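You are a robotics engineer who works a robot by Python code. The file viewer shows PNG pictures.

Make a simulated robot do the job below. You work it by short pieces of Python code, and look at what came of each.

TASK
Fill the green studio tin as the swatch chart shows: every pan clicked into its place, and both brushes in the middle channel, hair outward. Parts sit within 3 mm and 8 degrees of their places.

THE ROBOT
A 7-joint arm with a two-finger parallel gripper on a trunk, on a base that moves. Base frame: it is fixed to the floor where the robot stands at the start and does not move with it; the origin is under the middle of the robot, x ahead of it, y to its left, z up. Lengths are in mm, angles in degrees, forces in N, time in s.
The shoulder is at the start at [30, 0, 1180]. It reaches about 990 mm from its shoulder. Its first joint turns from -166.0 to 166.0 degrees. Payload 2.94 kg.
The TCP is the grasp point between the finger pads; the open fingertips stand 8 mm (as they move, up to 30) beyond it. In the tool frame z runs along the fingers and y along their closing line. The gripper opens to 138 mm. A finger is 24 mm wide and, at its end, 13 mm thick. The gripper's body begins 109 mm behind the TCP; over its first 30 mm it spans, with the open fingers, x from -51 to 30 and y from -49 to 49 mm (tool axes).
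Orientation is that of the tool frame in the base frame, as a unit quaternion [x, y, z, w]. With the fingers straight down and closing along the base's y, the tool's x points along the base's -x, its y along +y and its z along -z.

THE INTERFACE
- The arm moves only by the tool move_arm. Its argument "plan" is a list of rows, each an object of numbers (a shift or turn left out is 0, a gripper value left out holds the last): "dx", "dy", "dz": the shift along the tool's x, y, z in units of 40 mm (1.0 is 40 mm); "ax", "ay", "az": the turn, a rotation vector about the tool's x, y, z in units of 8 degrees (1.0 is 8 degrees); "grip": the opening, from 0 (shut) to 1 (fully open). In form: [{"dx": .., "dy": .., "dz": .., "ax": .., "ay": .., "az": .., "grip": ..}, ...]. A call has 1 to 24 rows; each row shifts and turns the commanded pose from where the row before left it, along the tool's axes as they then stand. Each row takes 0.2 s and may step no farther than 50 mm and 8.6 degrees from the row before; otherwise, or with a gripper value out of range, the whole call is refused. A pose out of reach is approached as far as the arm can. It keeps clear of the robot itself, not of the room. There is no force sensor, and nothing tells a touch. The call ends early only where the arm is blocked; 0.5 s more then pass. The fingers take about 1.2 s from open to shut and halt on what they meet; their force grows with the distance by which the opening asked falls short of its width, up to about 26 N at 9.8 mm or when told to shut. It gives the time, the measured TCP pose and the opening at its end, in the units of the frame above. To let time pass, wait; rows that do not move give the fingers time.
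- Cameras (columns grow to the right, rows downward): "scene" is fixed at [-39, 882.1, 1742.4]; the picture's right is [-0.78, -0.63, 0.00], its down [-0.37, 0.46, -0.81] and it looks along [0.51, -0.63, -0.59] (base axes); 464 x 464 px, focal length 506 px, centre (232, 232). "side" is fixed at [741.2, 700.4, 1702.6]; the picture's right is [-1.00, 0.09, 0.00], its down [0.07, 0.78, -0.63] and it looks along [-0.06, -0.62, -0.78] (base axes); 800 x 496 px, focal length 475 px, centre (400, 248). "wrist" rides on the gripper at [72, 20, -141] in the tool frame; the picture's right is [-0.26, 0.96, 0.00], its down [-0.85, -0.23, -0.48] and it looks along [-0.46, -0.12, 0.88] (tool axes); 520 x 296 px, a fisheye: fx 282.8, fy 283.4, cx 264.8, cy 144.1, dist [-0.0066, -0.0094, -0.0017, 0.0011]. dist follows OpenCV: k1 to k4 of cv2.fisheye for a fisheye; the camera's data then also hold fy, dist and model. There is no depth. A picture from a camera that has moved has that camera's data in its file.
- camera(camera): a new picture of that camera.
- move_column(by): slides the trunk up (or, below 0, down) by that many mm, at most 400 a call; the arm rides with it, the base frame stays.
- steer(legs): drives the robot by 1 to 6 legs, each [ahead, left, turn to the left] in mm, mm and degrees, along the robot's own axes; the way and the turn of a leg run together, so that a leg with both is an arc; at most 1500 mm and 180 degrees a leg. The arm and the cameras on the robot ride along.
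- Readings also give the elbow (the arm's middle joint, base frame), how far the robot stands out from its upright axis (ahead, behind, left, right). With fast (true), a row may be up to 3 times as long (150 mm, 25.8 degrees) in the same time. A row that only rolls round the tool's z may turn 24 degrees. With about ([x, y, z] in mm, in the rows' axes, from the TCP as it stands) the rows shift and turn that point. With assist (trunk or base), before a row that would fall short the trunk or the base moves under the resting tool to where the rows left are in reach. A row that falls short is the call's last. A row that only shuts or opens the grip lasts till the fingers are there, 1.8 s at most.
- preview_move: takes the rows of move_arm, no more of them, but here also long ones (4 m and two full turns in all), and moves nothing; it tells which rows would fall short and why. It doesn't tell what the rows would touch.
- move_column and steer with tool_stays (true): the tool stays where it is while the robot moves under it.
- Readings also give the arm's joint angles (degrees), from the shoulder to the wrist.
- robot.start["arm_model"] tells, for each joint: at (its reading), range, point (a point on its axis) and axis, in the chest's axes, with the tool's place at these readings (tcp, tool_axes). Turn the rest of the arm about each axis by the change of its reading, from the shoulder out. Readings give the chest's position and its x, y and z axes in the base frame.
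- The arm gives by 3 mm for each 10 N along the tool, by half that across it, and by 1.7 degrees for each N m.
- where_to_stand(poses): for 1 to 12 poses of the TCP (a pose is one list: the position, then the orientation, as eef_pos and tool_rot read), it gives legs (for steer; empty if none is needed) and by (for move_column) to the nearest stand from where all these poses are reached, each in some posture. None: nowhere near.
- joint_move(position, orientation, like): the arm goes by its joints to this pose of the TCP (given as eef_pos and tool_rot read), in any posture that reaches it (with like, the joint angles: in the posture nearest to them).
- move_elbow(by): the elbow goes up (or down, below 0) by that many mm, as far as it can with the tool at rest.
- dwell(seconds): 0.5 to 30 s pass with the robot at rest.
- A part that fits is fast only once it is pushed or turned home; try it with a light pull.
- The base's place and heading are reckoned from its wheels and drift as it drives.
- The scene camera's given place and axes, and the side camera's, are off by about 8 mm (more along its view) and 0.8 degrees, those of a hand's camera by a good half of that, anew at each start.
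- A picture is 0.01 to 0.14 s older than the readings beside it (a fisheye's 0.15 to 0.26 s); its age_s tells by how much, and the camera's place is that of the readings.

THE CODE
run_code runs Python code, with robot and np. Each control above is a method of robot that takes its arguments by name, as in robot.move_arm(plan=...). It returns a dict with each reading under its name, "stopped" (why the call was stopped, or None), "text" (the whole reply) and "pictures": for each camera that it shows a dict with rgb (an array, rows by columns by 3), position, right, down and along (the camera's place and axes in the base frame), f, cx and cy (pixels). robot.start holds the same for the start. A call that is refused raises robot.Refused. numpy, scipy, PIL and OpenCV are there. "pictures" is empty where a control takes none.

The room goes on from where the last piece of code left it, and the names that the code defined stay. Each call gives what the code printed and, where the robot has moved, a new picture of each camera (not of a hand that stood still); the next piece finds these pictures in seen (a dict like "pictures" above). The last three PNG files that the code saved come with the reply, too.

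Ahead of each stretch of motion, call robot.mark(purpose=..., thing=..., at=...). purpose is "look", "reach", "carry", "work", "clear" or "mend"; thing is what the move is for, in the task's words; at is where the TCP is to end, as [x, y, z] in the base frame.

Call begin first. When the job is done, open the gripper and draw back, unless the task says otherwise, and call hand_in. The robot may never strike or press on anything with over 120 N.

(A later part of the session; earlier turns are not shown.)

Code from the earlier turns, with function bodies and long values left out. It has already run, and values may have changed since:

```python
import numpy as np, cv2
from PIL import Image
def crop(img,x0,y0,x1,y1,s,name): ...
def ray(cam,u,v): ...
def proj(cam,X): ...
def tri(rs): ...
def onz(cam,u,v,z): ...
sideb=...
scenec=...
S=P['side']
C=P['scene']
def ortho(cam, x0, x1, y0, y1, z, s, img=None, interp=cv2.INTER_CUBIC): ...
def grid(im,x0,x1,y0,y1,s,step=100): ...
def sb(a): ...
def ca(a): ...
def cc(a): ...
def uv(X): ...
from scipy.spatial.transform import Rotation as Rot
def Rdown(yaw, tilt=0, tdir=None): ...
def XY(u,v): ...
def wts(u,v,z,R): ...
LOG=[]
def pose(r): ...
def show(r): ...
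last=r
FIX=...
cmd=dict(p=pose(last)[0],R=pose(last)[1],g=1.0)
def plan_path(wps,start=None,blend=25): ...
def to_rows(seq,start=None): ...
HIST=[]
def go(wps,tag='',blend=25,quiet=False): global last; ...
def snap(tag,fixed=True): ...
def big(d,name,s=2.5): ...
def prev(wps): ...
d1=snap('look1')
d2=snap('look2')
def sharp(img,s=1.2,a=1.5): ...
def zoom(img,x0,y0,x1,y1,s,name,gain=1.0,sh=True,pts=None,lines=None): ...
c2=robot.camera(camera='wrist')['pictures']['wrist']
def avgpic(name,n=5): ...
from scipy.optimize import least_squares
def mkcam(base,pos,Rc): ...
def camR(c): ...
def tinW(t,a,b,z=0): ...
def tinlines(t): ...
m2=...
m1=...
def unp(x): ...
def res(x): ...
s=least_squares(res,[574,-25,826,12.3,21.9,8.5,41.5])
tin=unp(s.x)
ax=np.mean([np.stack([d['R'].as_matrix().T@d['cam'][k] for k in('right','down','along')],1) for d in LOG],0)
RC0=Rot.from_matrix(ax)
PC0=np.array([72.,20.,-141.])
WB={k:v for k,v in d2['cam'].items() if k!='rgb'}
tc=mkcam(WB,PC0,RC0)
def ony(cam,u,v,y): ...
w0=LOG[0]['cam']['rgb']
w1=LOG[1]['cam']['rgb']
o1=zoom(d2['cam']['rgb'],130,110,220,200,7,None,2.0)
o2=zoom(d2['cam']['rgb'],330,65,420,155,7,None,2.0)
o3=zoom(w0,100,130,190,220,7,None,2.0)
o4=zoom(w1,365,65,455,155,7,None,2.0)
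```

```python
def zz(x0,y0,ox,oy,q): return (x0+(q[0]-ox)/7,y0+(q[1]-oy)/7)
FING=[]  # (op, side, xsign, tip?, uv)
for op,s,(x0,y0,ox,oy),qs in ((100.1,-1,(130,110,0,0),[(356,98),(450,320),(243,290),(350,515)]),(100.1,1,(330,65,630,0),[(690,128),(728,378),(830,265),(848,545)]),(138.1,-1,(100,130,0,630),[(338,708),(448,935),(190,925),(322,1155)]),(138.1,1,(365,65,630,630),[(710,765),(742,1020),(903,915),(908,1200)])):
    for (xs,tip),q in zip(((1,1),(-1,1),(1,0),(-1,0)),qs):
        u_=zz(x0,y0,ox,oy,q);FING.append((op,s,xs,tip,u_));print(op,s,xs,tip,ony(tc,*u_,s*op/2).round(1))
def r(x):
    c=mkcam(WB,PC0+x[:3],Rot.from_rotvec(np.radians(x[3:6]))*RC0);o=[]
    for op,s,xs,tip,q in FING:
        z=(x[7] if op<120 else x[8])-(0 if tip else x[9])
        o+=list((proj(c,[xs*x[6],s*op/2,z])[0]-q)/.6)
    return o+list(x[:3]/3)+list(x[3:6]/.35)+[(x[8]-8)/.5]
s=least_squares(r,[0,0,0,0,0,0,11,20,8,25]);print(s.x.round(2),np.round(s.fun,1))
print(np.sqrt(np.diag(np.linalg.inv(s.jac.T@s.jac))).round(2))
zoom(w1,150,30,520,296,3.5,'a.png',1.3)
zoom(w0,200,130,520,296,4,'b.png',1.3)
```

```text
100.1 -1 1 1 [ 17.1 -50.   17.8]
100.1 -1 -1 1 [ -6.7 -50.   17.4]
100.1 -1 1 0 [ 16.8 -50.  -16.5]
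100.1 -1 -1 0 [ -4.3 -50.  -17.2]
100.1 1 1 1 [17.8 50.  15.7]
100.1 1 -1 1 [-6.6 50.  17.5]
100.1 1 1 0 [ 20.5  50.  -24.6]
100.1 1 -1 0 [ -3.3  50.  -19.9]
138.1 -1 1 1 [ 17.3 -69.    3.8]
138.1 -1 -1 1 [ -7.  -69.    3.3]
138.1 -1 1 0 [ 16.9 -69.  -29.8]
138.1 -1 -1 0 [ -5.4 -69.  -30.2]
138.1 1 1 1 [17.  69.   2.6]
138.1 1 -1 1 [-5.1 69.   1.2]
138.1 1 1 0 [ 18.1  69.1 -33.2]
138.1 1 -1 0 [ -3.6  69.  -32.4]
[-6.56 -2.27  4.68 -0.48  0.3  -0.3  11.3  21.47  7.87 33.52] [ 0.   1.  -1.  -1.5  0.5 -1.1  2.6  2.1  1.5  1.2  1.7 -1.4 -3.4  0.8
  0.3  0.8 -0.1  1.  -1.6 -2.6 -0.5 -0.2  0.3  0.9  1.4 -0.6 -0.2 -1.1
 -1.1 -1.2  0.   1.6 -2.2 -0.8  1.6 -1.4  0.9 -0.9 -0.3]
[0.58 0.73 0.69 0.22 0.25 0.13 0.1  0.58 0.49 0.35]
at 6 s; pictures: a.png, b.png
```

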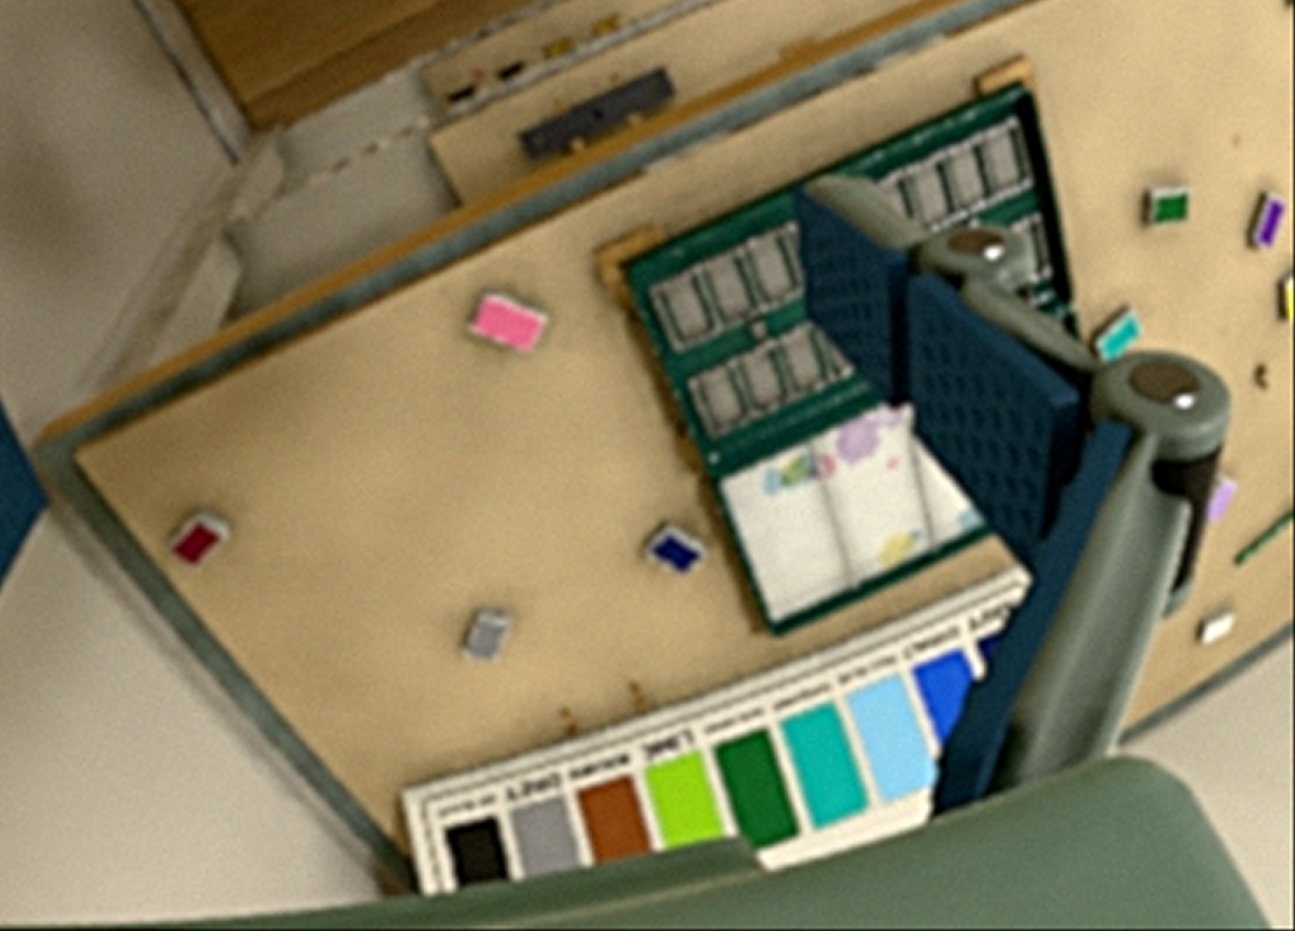

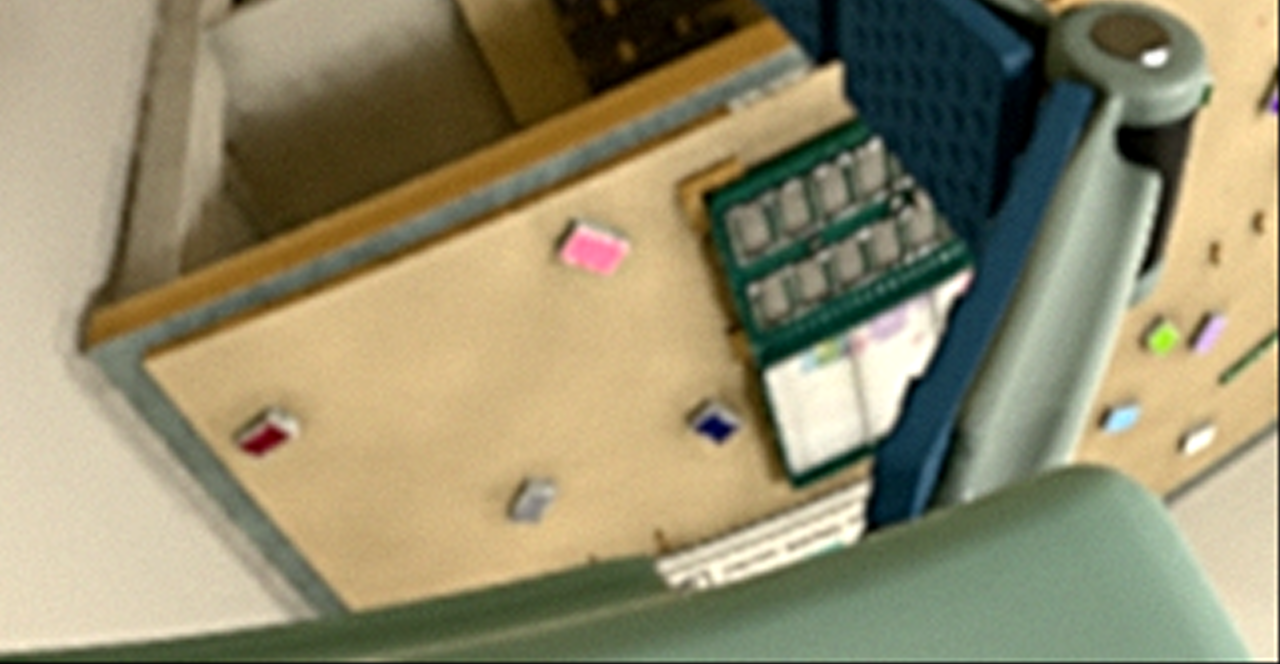

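```python
def z35(q): return (150+q[0]/3.5,30+q[1]/3.5)
def z4(q): return (200+q[0]/4,130+q[1]/4)
OBS=[] # (view, name, uv, sigma)
for k,a in sideb.items(): OBS.append(('side',k,(190+a[0]/3-.5,70+a[1]/3-.5),.6))
for k,a in scenec.items(): OBS.append(('scene',k,(a[0]/3-.5,180+a[1]/3-.5),.6))
for k,q in dict(pink=(508,324),crimson=(197,543),grey=(488,637),navy=(675,553),green=(1168,208),violet=(1271,222),teal=(1121,337),white=(1216,630)).items(): OBS.append((1,k,z35(q),.6))
for k,q in dict(pink=(594,251),crimson=(265,439),grey=(533,503),navy=(715,425),lime=(1164,339),lilac=(1211,334),sky=(1123,419),white=(1198,440)).items(): OBS.append((0,k,z4(q),.6))
OBS.append((2,'pink',(651/2.5-.5,467/2.5-.5),.6));OBS.append((3,'pink',(90+622/3.5,60+753/3.5),.6))
TOBS=[(2,k,q,.5) for k,q in m1]+[(3,k,q,.5) for k,q in m2]
TOBS+=[(1,(-4.5,-1,'bo'),z35((650,288)),1),(1,(-4.5,1,'bo'),z35((712,436)),1),(1,(4.5,-1,'bo'),z35((1018,116)),1),(0,(-4.5,-1,'bo'),z4((724,212)),1),(0,(-4.5,1,'bo'),z4((766,333)),1)]
TOBS+=[('scene',(4.5,-1,'bo'),(175+693/8-.5,220+615/8-.5),1),('scene',(-4.5,-1,'bo'),(175+902/8-.5,220+285/8-.5),1),('scene',(4.5,1,'bo'),(175+458/8-.5,220+545/8-.5),1),('scene',(-4.5,1,'bo'),(175+686/8-.5,220+227/8-.5),1)]
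names=[k for k in sideb]
def handpose(d):
    # best guess from eef reading, camera reading
    c=d['cam'];Rr=camR(c)*RC0.inv();R=Rot.concatenate([d['R'],Rr]).mean()
    p=(d['p']+c['position']-R.apply(PC0))/2
    return p,R
def BA(verbose=True):
    global WX,SC,CC,PAN,tin,ZP,HP
    views=sorted({o[0] for o in OBS+TOBS if not isinstance(o[0],str)})
    nv=len(views);hp={i:handpose(LOG[i]) for i in views}
    x0=np.concatenate([[-6.5,-2.3,4.7,-.5,.3,-.3],[11.3,21.5,8,33.5],np.zeros(12),np.zeros(3),[591,-9,820,12.4,22,9.6,42],[820],np.zeros(6*nv)]+[onz(S,190+sideb[k][0]/3,70+sideb[k][1]/3,815)[:2] for k in names])
    def cams(x):
        wx=(PC0+x[:3],Rot.from_rotvec(np.radians(x[3:6]))*RC0);cs={};H={}
        cs['side']=mkcam(S,S['position']+x[10:13],Rot.from_rotvec(np.radians(x[13:16]))*camR(S))
        cs['scene']=mkcam(C,C['position']+x[16:19],Rot.from_rotvec(np.radians(x[19:22]))*camR(C))
        for j,i in enumerate(views):
            e=x[33+6*j:39+6*j];p,R=hp[i];p=p+e[:3];R=Rot.from_rotvec(np.radians(e[3:]))*R
            if LOG[i]['stand']==0:
                B=Rot.from_euler('z',x[24],degrees=True);p=B.apply(p)+[x[22],x[23],0];R=B*R
            cs[i]=mkcam(WB,p+R.apply(wx[0]),R*wx[1]);H[i]=(p,R)
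        return wx,cs,H
    def r(x):
        wx,cs,H=cams(x);o=[];c=mkcam(WB,*wx);t=unp(x[25:32]);pn=x[33+6*nv:].reshape(-1,2)
        for v,k,q,sg in OBS: o+=list((proj(cs[v],list(pn[names.index(k)])+[x[32]])[0]-q)/sg)
        for v,(k,s,b),q,sg in TOBS: o+=list((proj(cs[v],tinW(t,k*t['pitch'],s*t[b]))[0]-q)/sg)
        for op,s,xs,tip,q in FING:
            z=(x[7] if op<120 else x[8])-(0 if tip else x[9])
            o+=list((proj(c,[xs*x[6],s*op/2,z])[0]-q)/(.7 if tip else 1.5))
        o+=list(x[:3]/4)+list(x[3:6]/.4)+[(x[8]-8)/.5]+list(x[10:13]/8)+list(x[13:16]/.6)+list(x[16:19]/8)+list(x[19:22]/.6)+[x[22]/4,x[23]/4,x[24]/.4]
        o+=list((x[33:33+6*nv].reshape(-1,6)/[.6,.6,.6,.1,.1,.1]).ravel())
        return np.array(o)
    s=least_squares(r,x0,loss='soft_l1',f_scale=2);x=s.x;sd=np.sqrt(np.diag(np.linalg.inv(s.jac.T@s.jac)))
    WX,cs,HP=cams(x);SC=cs['side'];CC=cs['scene'];tin=unp(x[25:32]);ZP=x[32];PAN={k:x[33+6*nv:].reshape(-1,2)[i] for i,k in enumerate(names)}
    if verbose:
        np.set_printoptions(suppress=True,linewidth=200)
        print('rms',np.sqrt(np.mean(s.fun**2)));print('wrist',x[:6].round(2),sd[:6].round(2));print('fing',x[6:10].round(2));print('side',x[10:16].round(1),'scene',x[16:22].round(1),'base',x[22:25].round(2))
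        print('tin',x[25:32].round(2),sd[25:32].round(2),'ZP',x[32].round(1),sd[32].round(1));print(x[33:33+6*nv].reshape(-1,6).round(2))
        print({k:v.round(1).tolist() for k,v in PAN.items()})
    return cs
CS=BA()
```

```text
rms 0.5068601846624501
wrist [-6.75 -0.64  4.45 -0.06  0.46 -0.08] [0.45 0.5  0.7  0.14 0.15 0.12]
fing [11.61 21.96  7.92 33.68]
side [ 0.3  0.1 -1.6  0.5  0.2  0.2] scene [ 1.   1.2 -1.6 -0.1 -0.4 -0. ] base [1.93 0.32 0.05]
tin [592.72 -15.77 818.17  12.65  21.97   9.73  42.55] [0.47 0.52 1.33 0.16 0.11 0.16 0.26] ZP 820.3 1.5
[[ 0.04  0.01 -0.04 -0.03  0.   -0.  ]
 [-0.16  0.04 -0.17  0.02  0.03 -0.03]
 [ 0.08 -0.46  0.24 -0.03 -0.   -0.01]
 [ 0.03  0.4  -0.01  0.02  0.01  0.06]]
{'crimson': [649.9, -366.9], 'grey': [749.6, -236.6], 'pink': [572.2, -188.1], 'navy': [721.2, -129.6], 'ochre': [710.2, 145.3], 'teal': [661.1, 145.2], 'green': [591.7, 178.3], 'orange': [990.7, 197.5], 'sky': [864.0, 193.2], 'lime': [791.5, 209.5], 'lilac': [811.5, 262.9], 'violet': [614.8, 270.7], 'lemon': [670.6, 308.0], 'red': [476.3, 305.8], 'blue': [620.0, 355.2], 'white': [946.8, 302.0], 'brown': [1072.3, -27.9]}
at 6 s; pictures: none, as the robot has not moved
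```

```python
PD=dict(L=30.,W=19.,H=10.,rim=1.5)
def wcam(d,p=None,R=None):
    if p is None: p,R=handpose(d)
    c=mkcam(d['cam'],p+R.apply(WX[0]),R*WX[1]);return c
SS=4
def polymask(pts,box):
    x0,y0,x1,y1=box;m=np.zeros(((y1-y0)*SS,(x1-x0)*SS),np.uint8)
    q=((np.array(pts)-[x0,y0]+.5)*SS-.5)
    # exact-ish signed distance coverage for a convex polygon
    Y,X=np.mgrid[0:m.shape[0],0:m.shape[1]];dmin=np.full(m.shape,1e9);n=len(q)
    area=sum(q[i,0]*q[(i+1)%n,1]-q[(i+1)%n,0]*q[i,1] for i in range(n));sg=np.sign(area)
    for i in range(n):
        a=q[i];b=q[(i+1)%n];e=b-a;l=np.hypot(*e)
        if l<1e-6: continue
        dmin=np.minimum(dmin,sg*(e[0]*(Y-a[1])-e[1]*(X-a[0]))/l)
    return np.clip(dmin+.5,0,1).astype(np.float32)
def down(m,sig):
    m=cv2.resize(m,(m.shape[1]//SS,m.shape[0]//SS),interpolation=cv2.INTER_AREA)
    return cv2.GaussianBlur(m,(0,0),sig) if sig>0 else m
def pancorn(c,R,L,W,z=0):
    # pan frame: x long, y short, z up; origin top centre
    return c+R.apply([[L/2,W/2,z],[-L/2,W/2,z],[-L/2,-W/2,z],[L/2,-W/2,z]])
def panbasis(cam,c,R,box,sig,pd,shadow=True):
    L,W,H,rim=pd['L'],pd['W'],pd['H'],pd['rim']
    T=pancorn(c,R,L,W);B=pancorn(c,R,L,W,-H);t=proj(cam,T);b=proj(cam,B)
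    top=polymask(t,box);paint=polymask(proj(cam,pancorn(c,R,L-2*rim,W-2*rim)),box)
    bs=[paint,top-paint];tot=top.copy()
    for i,nrm in enumerate(([0,1,0],[-1,0,0],[0,-1,0],[1,0,0])):
        j=(i+1)%4
        if R.apply(nrm)@(cam['position']-(T[i]+T[j])/2)>0:
            f=np.minimum(polymask([t[i],t[j],b[j],b[i]],box),1-tot);bs.append(f);tot=tot+f
        else: bs.append(np.zeros_like(top))
    bg=1-tot;Y,X=np.mgrid[0:bg.shape[0],0:bg.shape[1]];X=X/X.max()-.5;Y=Y/Y.max()-.5
    bs+=[bg,(bg*X).astype(np.float32),(bg*Y).astype(np.float32)]
    if shadow:
        sc=np.linalg.norm(t[0]-t[2])/np.hypot(L,W)*SS;foot=polymask(b,box)
        for s_ in (3,7):
            g=cv2.GaussianBlur(foot,(0,0),s_*sc);gy,gx=np.gradient(g)
            bs+=[g*bg,gx*bg*s_*sc,gy*bg*s_*sc]
    return np.stack([down(m.astype(np.float32),sig).ravel() for m in bs],1),down(tot,sig)
def fitpan(cam,c0,yaw0,free=('x','y','yaw'),sig=1.1,mask=None,pd=None,margin=5,Rbase=None,ret=False):
    pd=dict(pd or PD);v=dict(x=c0[0],y=c0[1],z=c0[2],yaw=yaw0,sig=sig,rx=0.,ry=0.,**pd)
    def mk(v): 
        R=Rot.from_euler('z',v['yaw'],degrees=True)*Rot.from_euler('xy',[v['rx'],v['ry']],degrees=True)
        return np.array([v['x'],v['y'],v['z']]),R
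    for it in range(2):
        c,R=mk(v);q=proj(cam,np.vstack([pancorn(c,R,v['L'],v['W']),pancorn(c,R,v['L'],v['W'],-v['H'])]))
        Hh,Ww=cam['rgb'].shape[:2]
        box=(max(0,int(q[:,0].min())-margin),max(0,int(q[:,1].min())-margin),min(Ww,int(q[:,0].max())+margin+2),min(Hh,int(q[:,1].max())+margin+2))
        I=cam['rgb'][box[1]:box[3],box[0]:box[2]].reshape(-1,3).astype(float)
        hull=cv2.convexHull((q-box[:2]).astype(np.float32));w=np.array([[cv2.pointPolygonTest(hull,(float(x),float(y)),True)>-margin for x in range(box[2]-box[0])] for y in range(box[3]-box[1])],float).ravel()
        if mask is not None: w=w*(1-mask[box[1]:box[3],box[0]:box[2]].ravel())
        def model(x):
            u=dict(v);u.update(zip(free,x));c,R=mk(u);A,_=panbasis(cam,c,R,box,abs(u['sig']),u)
            Aw=A*w[:,None];co=np.linalg.solve(Aw.T@Aw+1e-3*np.eye(A.shape[1]),Aw.T@(I*w[:,None]));return A@co,co
        xs=np.array([v[k] for k in free],float)
        s=least_squares(lambda e:((model(xs+e-1)[0]-I)*w[:,None]).ravel(),np.ones(len(free)),diff_step=0.03,loss='soft_l1',f_scale=15,max_nfev=25)
        v.update(zip(free,xs+s.x-1))
    M,co=model([v[k] for k in free]);v['rms']=float(np.sqrt(np.sum(s.fun**2)/3/w.sum()));v['col']=co[0].round()
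    sh=(box[3]-box[1],box[2]-box[0],3)
    v['viz']=np.hstack([cv2.resize(np.clip(a.reshape(sh)*(0.5+0.5*w.reshape(sh[:2])[...,None]),0,255).astype(np.uint8),(200,200),interpolation=cv2.INTER_CUBIC) for a in(I,M)])
    return v
def pv(v,keys=('x','y','z','yaw','rms')): return {k:round(float(v[k]),2) for k in keys}
v=fitpan(CS[2]|{'rgb':d1['cam']['rgb']},[572.2,-188,820.3],50,free=('x','y','yaw','L','W','rim','sig','H'))
print(pv(v,('x','y','yaw','L','W','rim','sig','H','rms')))
viz=[v['viz']]
v=fitpan(CS[3]|{'rgb':d2['cam']['rgb']},[572.2,-188,820.3],50,free=('x','y','yaw','H'))
print(pv(v,('x','y','yaw','L','W','rim','sig','H','rms')));viz.append(v['viz'])
SC['rgb']=FIX[0]['side']['rgb']
yaw0=dict(crimson=-60,grey=-35,pink=50,navy=40,ochre=-5,teal=-62,green=90,orange=-30,sky=83,lime=42,lilac=-20,violet=-25,lemon=15,red=-75,blue=15,white=90,brown=-30)
PS={}
for k in yaw0:
    v=fitpan(SC,list(PAN[k])+[ZP],yaw0[k],sig=.5,margin=3);PS[k]=v;print(k,pv(v));viz.append(v['viz'])
viz+=[np.zeros_like(viz[0])]*(-len(viz)%3)
Image.fromarray(np.vstack([np.hstack(viz[i:i+3]) for i in range(0,len(viz),3)])).save('a.png')
```

```text
{'x': 571.57, 'y': -189.64, 'yaw': 52.65, 'L': 30.95, 'W': 20.09, 'rim': 1.91, 'sig': 1.31, 'H': 9.83, 'rms': 3.33}
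{'x': 571.5, 'y': -188.9, 'yaw': 52.9, 'L': 30.0, 'W': 19.0, 'rim': 1.5, 'sig': 1.1, 'H': 7.07, 'rms': 5.25}
crimson {'x': 649.09, 'y': -366.77, 'z': 820.28, 'yaw': -55.6, 'rms': 18.98}
grey {'x': 750.38, 'y': -236.48, 'z': 820.28, 'yaw': -32.04, 'rms': 17.06}
pink {'x': 571.12, 'y': -186.59, 'z': 820.28, 'yaw': 51.46, 'rms': 13.53}
navy {'x': 720.7, 'y': -128.03, 'z': 820.28, 'yaw': 39.87, 'rms': 22.43}
ochre {'x': 709.31, 'y': 146.64, 'z': 820.28, 'yaw': -13.48, 'rms': 19.2}
teal {'x': 660.82, 'y': 146.47, 'z': 820.28, 'yaw': -61.27, 'rms': 18.64}
green {'x': 590.79, 'y': 180.49, 'z': 820.28, 'yaw': 88.23, 'rms': 17.11}
orange {'x': 990.8, 'y': 199.04, 'z': 820.28, 'yaw': -33.88, 'rms': 14.04}
sky {'x': 863.76, 'y': 194.1, 'z': 820.28, 'yaw': 76.84, 'rms': 13.33}
lime {'x': 791.25, 'y': 210.17, 'z': 820.28, 'yaw': 40.38, 'rms': 12.85}
lilac {'x': 811.4, 'y': 263.81, 'z': 820.28, 'yaw': -24.67, 'rms': 16.65}
violet {'x': 614.5, 'y': 271.69, 'z': 820.28, 'yaw': -26.16, 'rms': 26.44}
lemon {'x': 670.68, 'y': 309.47, 'z': 820.28, 'yaw': 19.65, 'rms': 13.69}
red {'x': 475.69, 'y': 306.89, 'z': 820.28, 'yaw': -73.48, 'rms': 21.77}
blue {'x': 619.57, 'y': 355.94, 'z': 820.28, 'yaw': 18.68, 'rms': 23.6}
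white {'x': 946.14, 'y': 303.0, 'z': 820.28, 'yaw': 90.09, 'rms': 14.62}
brown {'x': 1072.72, 'y': -26.98, 'z': 820.28, 'yaw': -30.08, 'rms': 11.38}
at 6 s; pictures: a.png
```

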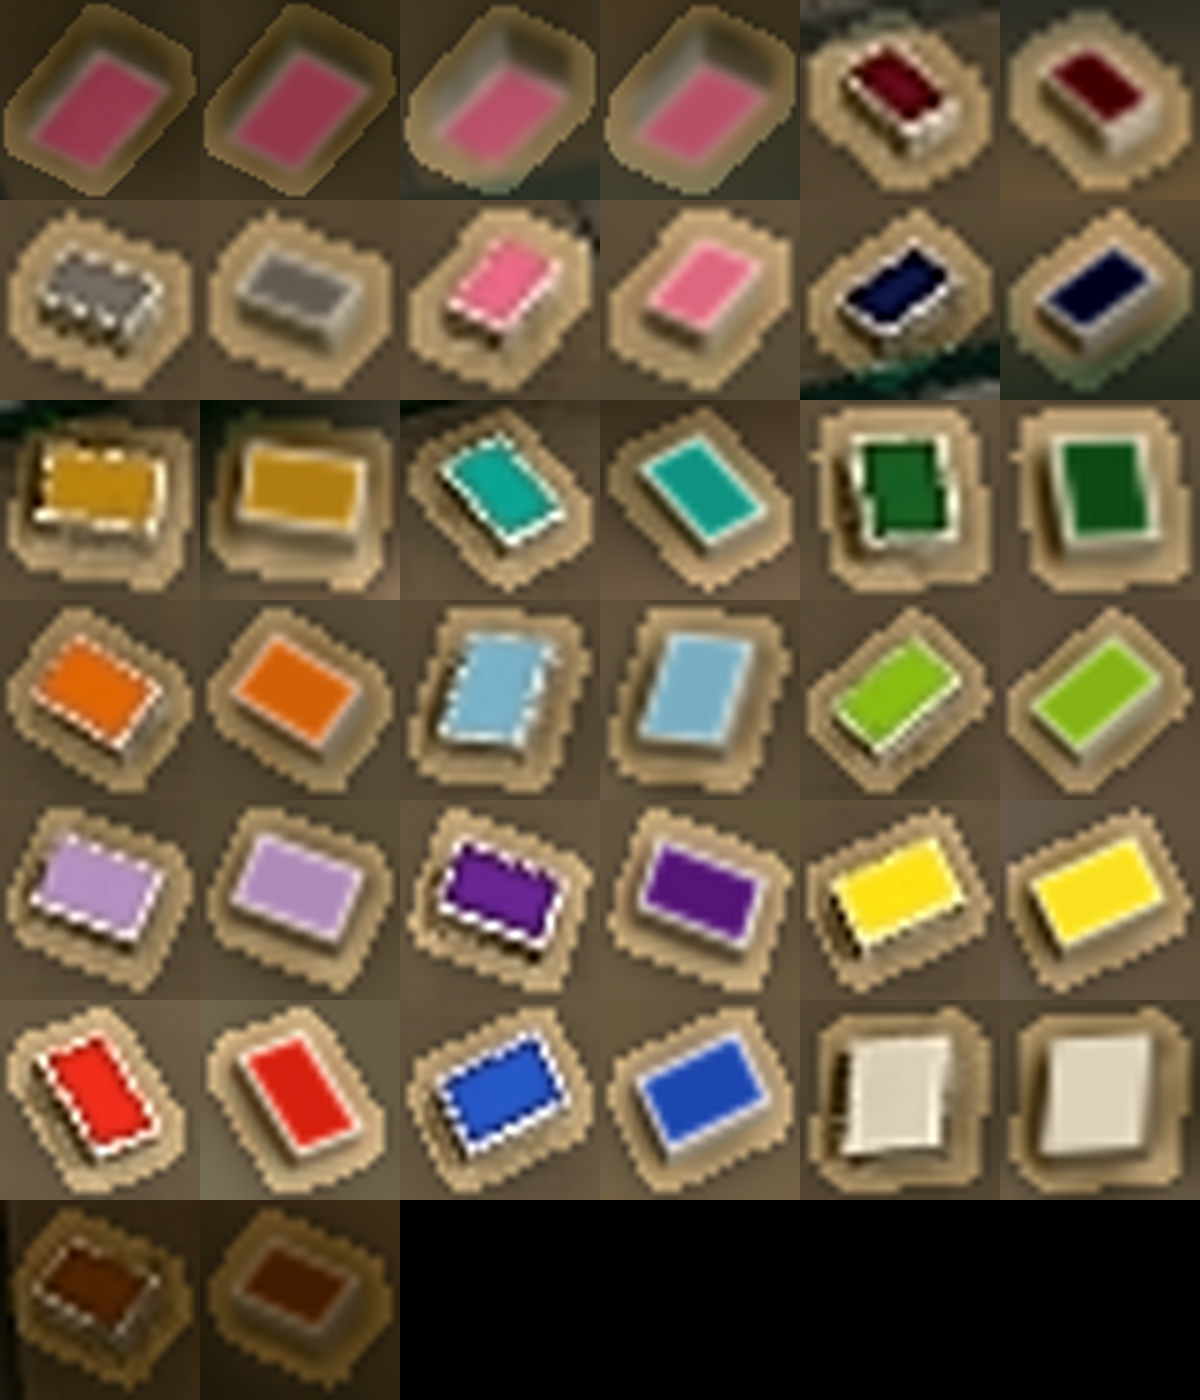

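```python
def snap(tag,fixed=False,n=4):
    w=avgpic('wrist',n);p,R=pose(last)
    d=dict(tag=tag,cam=w,p=p,R=R,op=last['opening'],stand=STAND,cp=cmd['p'].copy(),cR=cmd['R']);LOG.append(d)
    if fixed: FIX.append(dict(tag=tag,side=avgpic('side',3),scene=avgpic('scene',3),p=p,R=R,op=d['op']))
    return d
STAND=1
PD.update(L=30.,W=19.,rim=1.45)
k='lemon';v=PS[k]
robot.mark(purpose='reach',thing='lemon pan',at=[v['x'],v['y'],842])
r=go([dict(p=[605,100,885],op=80),dict(p=[v['x'],v['y'],872],R=Rdown(v['yaw']-90),op=44)],'hover lemon')
d=snap('hover lemon',True);big(d,'a.png');c=wcam(d)
viz=[]
for k in('lemon','violet','teal','ochre','green'):
    v=PS[k];f=fitpan(c,[v['x'],v['y'],ZP],v['yaw'],sig=1.25);print(k,pv(f),pv(v));viz.append(f['viz'])
Image.fromarray(np.vstack(viz)).save('b.png')
print(handpose(d)[0]-cmd['p'])
```

```text
hover lemon t 7.5 p [670.2 310.9 876.6] err [-0.5  1.4  4.6] rot err [-0.41  0.01 -0.11] op 44.4 j [-53.9, 54.6, -38.6, 93.8, 43.3, 47.6, 67.2] chest z 1178.4
lemon {'x': 673.12, 'y': 305.38, 'z': 820.28, 'yaw': 18.87, 'rms': 15.68} {'x': 670.68, 'y': 309.47, 'z': 820.28, 'yaw': 19.65, 'rms': 13.69}
violet {'x': 607.34, 'y': 269.75, 'z': 820.28, 'yaw': -53.54, 'rms': 17.94} {'x': 614.5, 'y': 271.69, 'z': 820.28, 'yaw': -26.16, 'rms': 26.44}
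teal {'x': 661.43, 'y': 170.24, 'z': 820.28, 'yaw': -74.06, 'rms': 2.58} {'x': 660.82, 'y': 146.47, 'z': 820.28, 'yaw': -61.27, 'rms': 18.64}
ochre {'x': 712.5, 'y': 141.59, 'z': 820.28, 'yaw': -14.47, 'rms': 5.72} {'x': 709.31, 'y': 146.64, 'z': 820.28, 'yaw': -13.48, 'rms': 19.2}
green {'x': 597.23, 'y': 192.81, 'z': 820.28, 'yaw': 68.15, 'rms': 5.98} {'x': 590.79, 'y': 180.49, 'z': 820.28, 'yaw': 88.23, 'rms': 17.11}
[-0.72211203  1.57641599  4.50062173]
at 7 s; pictures: scene, wrist, side, a.png, b.png
```

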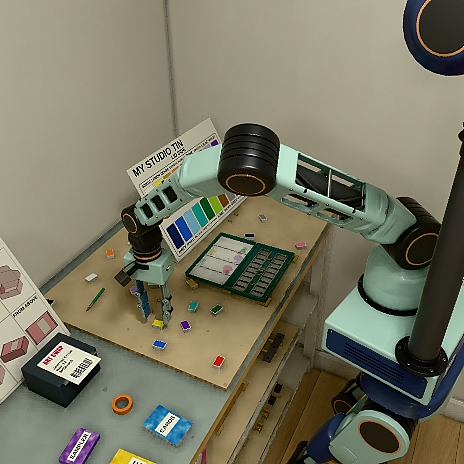

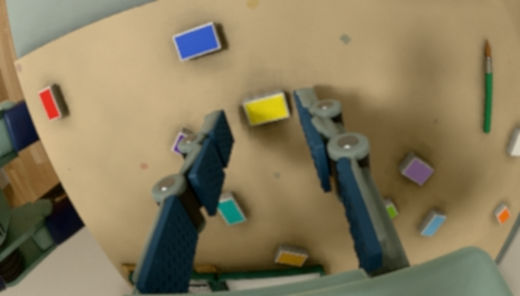

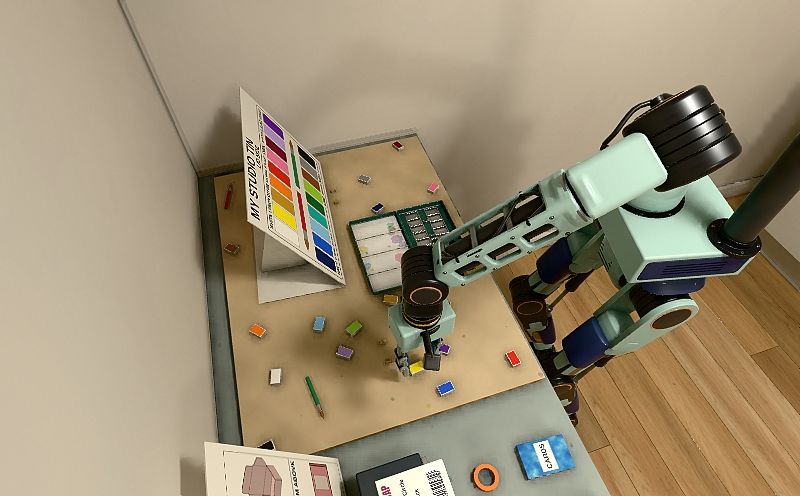

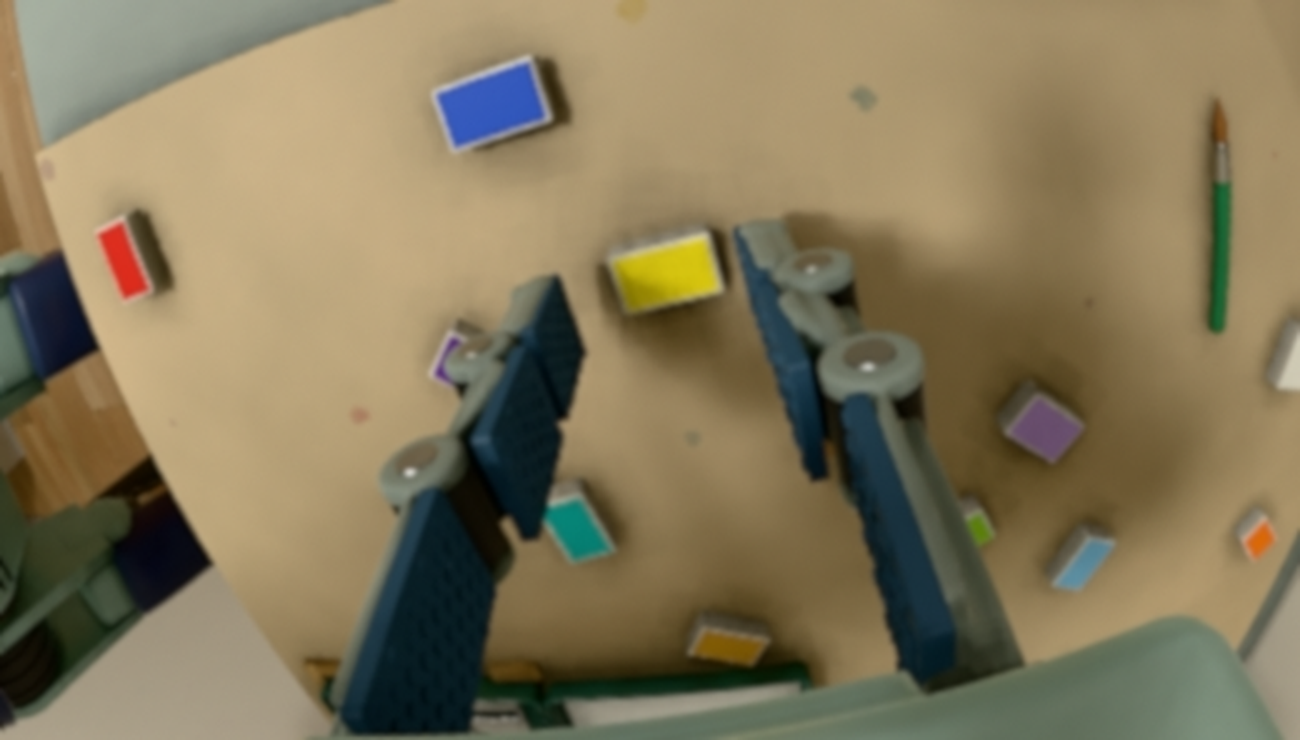

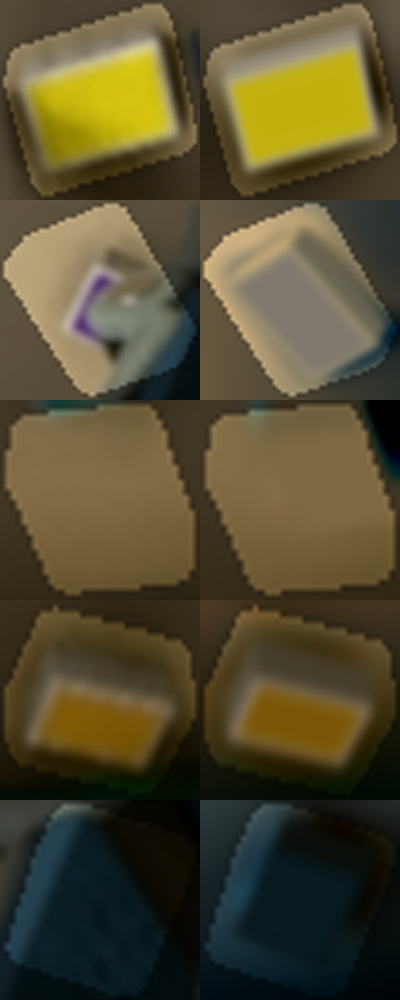

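```python
print(last['text'])
c2=robot.camera(camera='wrist');print(c2['text'],c2['pictures']['wrist']['position'],d['cam']['position'],seen['wrist']['position'])
print('cmd cam',cmd['p']+cmd['R'].apply(PC0))
# forward kinematics from joint readings
AM=robot.start['arm_model']
def fk(j,chest=(0,0,0),axes=np.eye(3),allp=False):
    T=np.eye(4);pts=[]
    for i in range(7):
        a=np.array(AM['axis'][i]);p=np.array(AM['point'][i]);pts.append(T[:3,:3]@p+T[:3,3])
        R=Rot.from_rotvec(a/np.linalg.norm(a)*np.radians(j[i]-AM['at'][i])).as_matrix();M=np.eye(4);M[:3,:3]=R;M[:3,3]=p-R@p;T=T@M
    A=np.array(axes).T
    p=A@(T[:3,:3]@AM['tcp']+T[:3,3])+chest;R=Rot.from_matrix(A@T[:3,:3]@np.array(AM['tool_axes']).T)
    return (p,R,[A@q+chest for q in pts]) if allp else (p,R)
for h in HIST:
    p,R=fk(h[6],h[7],last['chest axes']);print(h[0],(p-h[1]).round(1),(np.array(h[3])-h[1]).round(1),np.degrees((R*h[2].inv()).as_rotvec()).round(2))
viz=[]
for k in('lemon','blue','red','lilac','sky','orange'):
    v=PS[k];f=fitpan(c,[v['x'],v['y'],ZP],v['yaw'],sig=1.25,free=('x','y','z','yaw'));print(k,pv(f),pv(v));viz.append(f['viz'])
Image.fromarray(np.vstack(viz)).save('b.png')
zoom(d['cam']['rgb'],190,70,350,190,8,'a.png',1.3)
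```

```text
clock: 7.5
eef_pos: [670.2, 310.9, 876.6]
tool_rot: [0.577, 0.817, -0.003, 0.002]
opening: 44.4
joint angles: [-53.9, 54.6, -38.6, 93.8, 43.3, 47.6, 67.2]
elbow: [394.4, 306.8, 1364.9]
joints allow a turn about the tool's z of: [120.0, -310.0]
trunk travel left (down, up): [-400.0, 54.0]
robot x, y, heading: [161.8, 66.5, 0.6]
stands out: [560.0, 283.0, 340.0, 283.0]
chest position: [165.2, 66.4, 1178.4]
chest axes: [[1.0, 0.0028, 0.0], [-0.0028, 1.0, 0.0003], [0.0, -0.0003, 1.0]]
taken [ 664.5  386.5 1017. ] [ 664.5  386.5 1017. ] [ 664.5  386.5 1017. ]
cmd cam [ 665.30417743  384.00713378 1013.        ]
look1 [0.8 0.5 0.9] [0.3 1.7 1. ] [ 0.11  0.07 -0.01]
look2 [ 0.1 -0.9  1.1] [-0.3 -1.6  1. ] [-0.16  0.13 -0.04]
hover lemon [-0.7  1.2  3.6] [-0.5  1.4  4.6] [-0.14 -0.01 -0.08]
lemon {'x': 675.07, 'y': 296.73, 'z': 798.33, 'yaw': 18.6, 'rms': 15.66} {'x': 670.68, 'y': 309.47, 'z': 820.28, 'yaw': 19.65, 'rms': 13.69}
blue {'x': 621.68, 'y': 352.77, 'z': 823.87, 'yaw': 19.79, 'rms': 6.71} {'x': 619.57, 'y': 355.94, 'z': 820.28, 'yaw': 18.68, 'rms': 23.6}
red {'x': 479.38, 'y': 303.45, 'z': 823.62, 'yaw': -74.47, 'rms': 6.71} {'x': 475.69, 'y': 306.89, 'z': 820.28, 'yaw': -73.48, 'rms': 21.77}
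lilac {'x': 813.17, 'y': 261.93, 'z': 823.89, 'yaw': -24.36, 'rms': 3.71} {'x': 811.4, 'y': 263.81, 'z': 820.28, 'yaw': -24.67, 'rms': 16.65}
sky {'x': 866.05, 'y': 192.41, 'z': 823.64, 'yaw': 77.27, 'rms': 3.72} {'x': 863.76, 'y': 194.1, 'z': 820.28, 'yaw': 76.84, 'rms': 13.33}
orange {'x': 993.4, 'y': 197.62, 'z': 825.18, 'yaw': -35.68, 'rms': 5.01} {'x': 990.8, 'y': 199.04, 'z': 820.28, 'yaw': -33.88, 'rms': 14.04}
at 7 s; pictures: b.png, a.png
```

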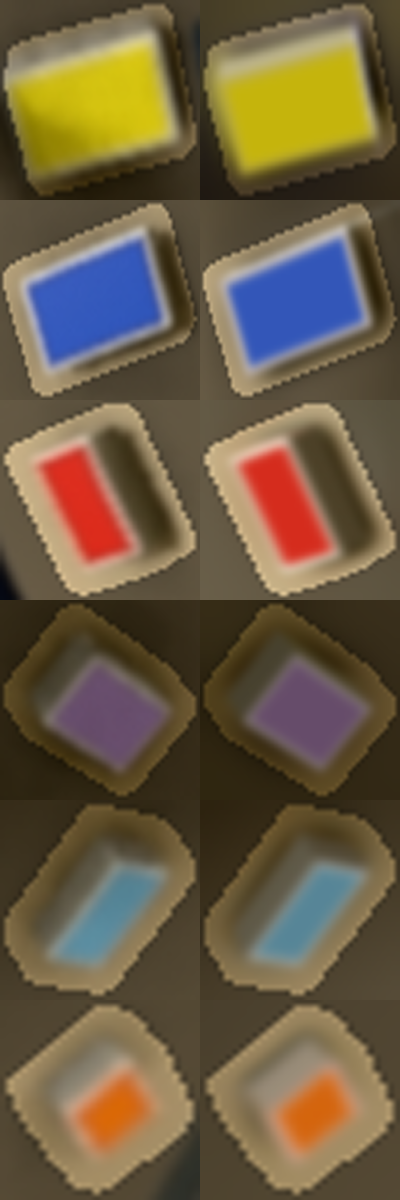

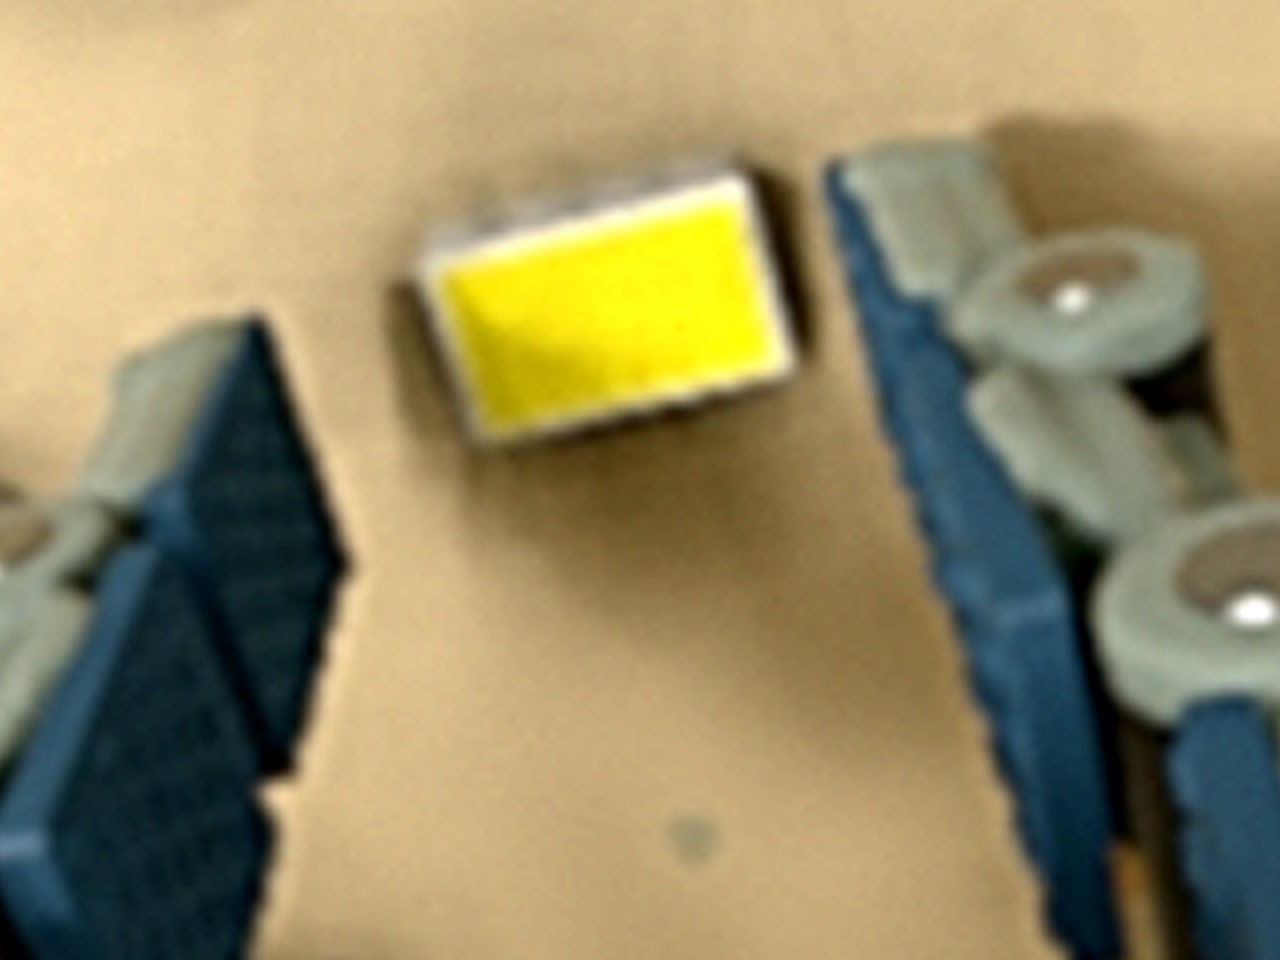

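```python
_pb=panbasis
def panbasis(cam,c,R,box,sig,pd,shadow=True):
    A,t=_pb(cam,c,R,box,sig,pd,shadow)
    h,w=box[3]-box[1],box[2]-box[0];Y,X=np.mgrid[0:h,0:w];X=(X/w-.5).ravel();Y=(Y/h-.5).ravel()
    if h>20: A=np.column_stack([A,A[:,0]*X,A[:,0]*Y,A[:,1]*X,A[:,1]*Y,A[:,0]*X*X,A[:,0]*Y*Y,A[:,0]*X*Y,A[:,6]*X*X,A[:,6]*Y*Y,A[:,6]*X*Y])
    return A,t
OBS=[o for o in OBS if o[0]!='side']
for k,v in PS.items(): OBS.append(('side',k,proj(SC,[v['x'],v['y'],v['z']])[0],.3))
OBS=[o for o in OBS if o[0] not in(2,3)]
OBS.append((2,'pink',proj(CS[2],[571.57,-189.64,820.3])[0],.3));OBS.append((3,'pink',proj(CS[3],[571.5,-188.9,820.3])[0],.5))
i=len(LOG)-1
for k in('lemon','blue','red','lilac','sky','orange','ochre'):
    v=PS[k];f=fitpan(c,[v['x']+2,v['y']-3,823],v['yaw'],sig=1.25,free=('x','y','z','yaw'));print(k,pv(f))
    OBS.append((i,k,proj(c,[f['x'],f['y'],f['z']])[0],.3))
tcam=mkcam(WB,*WX)
F44=[(44.4,-1,1,1,(190+260/8,70+310/8)),(44.4,-1,-1,1,(190+355/8,70+567/8)),(44.4,1,1,1,(190+822/8,70+160/8))]
for op,s,xs,t,q in F44: print(ony(tcam,*q,s*op/2).round(1))
o,dd=ray(tcam,*F44[0][4]);print(o+dd*(11.6-o[0])/dd[0]);o,dd=ray(tcam,*F44[2][4]);print(o+dd*(11.6-o[0])/dd[0])
CS=BA()
```

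```text
lemon {'x': 672.73, 'y': 306.25, 'z': 823.29, 'yaw': 19.62, 'rms': 5.97}
blue {'x': 621.67, 'y': 352.84, 'z': 824.22, 'yaw': 19.71, 'rms': 4.92}
red {'x': 477.15, 'y': 302.47, 'z': 820.98, 'yaw': -73.52, 'rms': 5.31}
lilac {'x': 812.22, 'y': 262.61, 'z': 825.26, 'yaw': -24.25, 'rms': 2.55}
sky {'x': 868.24, 'y': 190.19, 'z': 821.08, 'yaw': 76.71, 'rms': 2.52}
orange {'x': 991.2, 'y': 198.87, 'z': 825.65, 'yaw': -34.41, 'rms': 3.53}
ochre {'x': 711.94, 'y': 144.6, 'z': 822.86, 'yaw': -14.66, 'rms': 3.4}
[ 12.6 -22.2  26.6]
[-11.3 -22.2  27.8]
[17.6 22.2 12. ]
[ 11.6        -22.95089038  29.52710892]
[11.6        22.55506188 30.54846407]
rms 0.5439111756302473
wrist [-6.53  0.05  4.77  0.1   0.35  0.09] [0.4  0.39 0.68 0.11 0.13 0.1 ]
fing [11.61 21.97  7.94 33.55]
side [ 3.8 -6.2  2.6  0.7  0.2  0. ] scene [ 0.2 -2.4 -1.3  0.  -0.5 -0. ] base [1.96 1.92 0.  ]
tin [593.04 -15.94 819.17  12.51  21.89   9.68  42.32] [0.46 0.47 1.17 0.15 0.1  0.16 0.23] ZP 821.8 1.1
[[ 0.04  0.04  0.05 -0.   -0.03 -0.01]
 [-0.27  0.25  0.07  0.08  0.01 -0.02]
 [ 0.3  -0.42  0.18 -0.01 -0.01  0.  ]
 [ 0.41  0.05  0.2  -0.01  0.    0.08]
 [-0.53  0.11 -0.57  0.02  0.13 -0.1 ]]
{'crimson': [649.7, -367.4], 'grey': [750.4, -237.8], 'pink': [571.7, -188.6], 'navy': [721.4, -130.5], 'ochre': [710.6, 143.6], 'teal': [662.0, 143.4], 'green': [592.1, 177.1], 'orange': [992.8, 195.5], 'sky': [865.2, 191.0], 'lime': [792.7, 206.9], 'lilac': [813.1, 260.5], 'violet': [615.9, 268.7], 'lemon': [672.1, 306.0], 'red': [477.0, 303.7], 'blue': [620.8, 352.8], 'white': [947.9, 299.4], 'brown': [1073.5, -30.0]}
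at 7 s; pictures: none, as the robot has not moved
```

```python
def est(d=None):
    # fused pose from eef reading, camera reading and joint readings
    p1,R1=pose(last);p3,R3=fk(last['joint angles'],last['chest position'],last['chest axes'])
    c=(d['cam'] if d else robot.camera(camera='wrist')['pictures']['wrist']);R2=camR(c)*RC0.inv()
    R=Rot.concatenate([R1,R2,R3]).mean();p2=c['position']-R.apply(PC0)
    return (p1+p2+p3)/3,R,np.array([p1,p2,p3])
p,R,al=est(d);print(p,al-p,np.degrees((R*cmd['R'].inv()).as_rotvec()))
cmd.update(p=p,R=R)
robot.mark(purpose='reach',thing='lemon pan',at=[672.1,306,847])
r=go([dict(p=[672.1,306,847],R=Rdown(19.6-90),op=38,v=15)],'down lemon')
d=snap('down lemon');p,R,al=est(d);print(p-cmd['p'],al-p,np.degrees((R*cmd['R'].inv()).as_rotvec()))
tcam=mkcam(d['cam'],*WX)
c=wcam(d,p,R);f=fitpan(c,[672.1,306,822],19.6,sig=1.25,free=('x','y','z','yaw'),margin=4);print(pv(f),R.inv().apply(np.array([f['x'],f['y'],f['z']])-p))
zoom(d['cam']['rgb'],190,70,350,190,8,'a.png',1.3);Image.fromarray(f['viz']).save('b.png')
```

```text
[669.98219937 310.9781154  876.19040598] [[ 0.21780063 -0.0781154   0.40959402]
 [-0.23544817  0.36177936  0.13823879]
 [ 0.01764754 -0.28366397 -0.54783281]] [-0.25302632  0.02035411 -0.06280288]
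down lemon t 8.3 p [673.6 304.  846.4] err [ 1.5 -2.  -0.6] rot err [ 0.26  0.37 -0.06] op 37.6 j [-51.1, 57.4, -36.1, 93.2, 45.2, 45.1, 64.9] chest z 1178.4
[ 1.49403656 -1.76204386 -0.68113113] [[ 0.00596344 -0.23795614  0.08113113]
 [ 0.03161669  1.28974441  0.39806249]
 [-0.03758013 -1.05178827 -0.47919363]] [ 0.27301015  0.35061797 -0.09396272]
{'x': 671.88, 'y': 304.89, 'z': 821.25, 'yaw': 19.45, 'rms': 7.65} [ 1.0188858  -1.29298919 25.08259883]
at 8 s; pictures: scene, wrist, side, a.png, b.png
```

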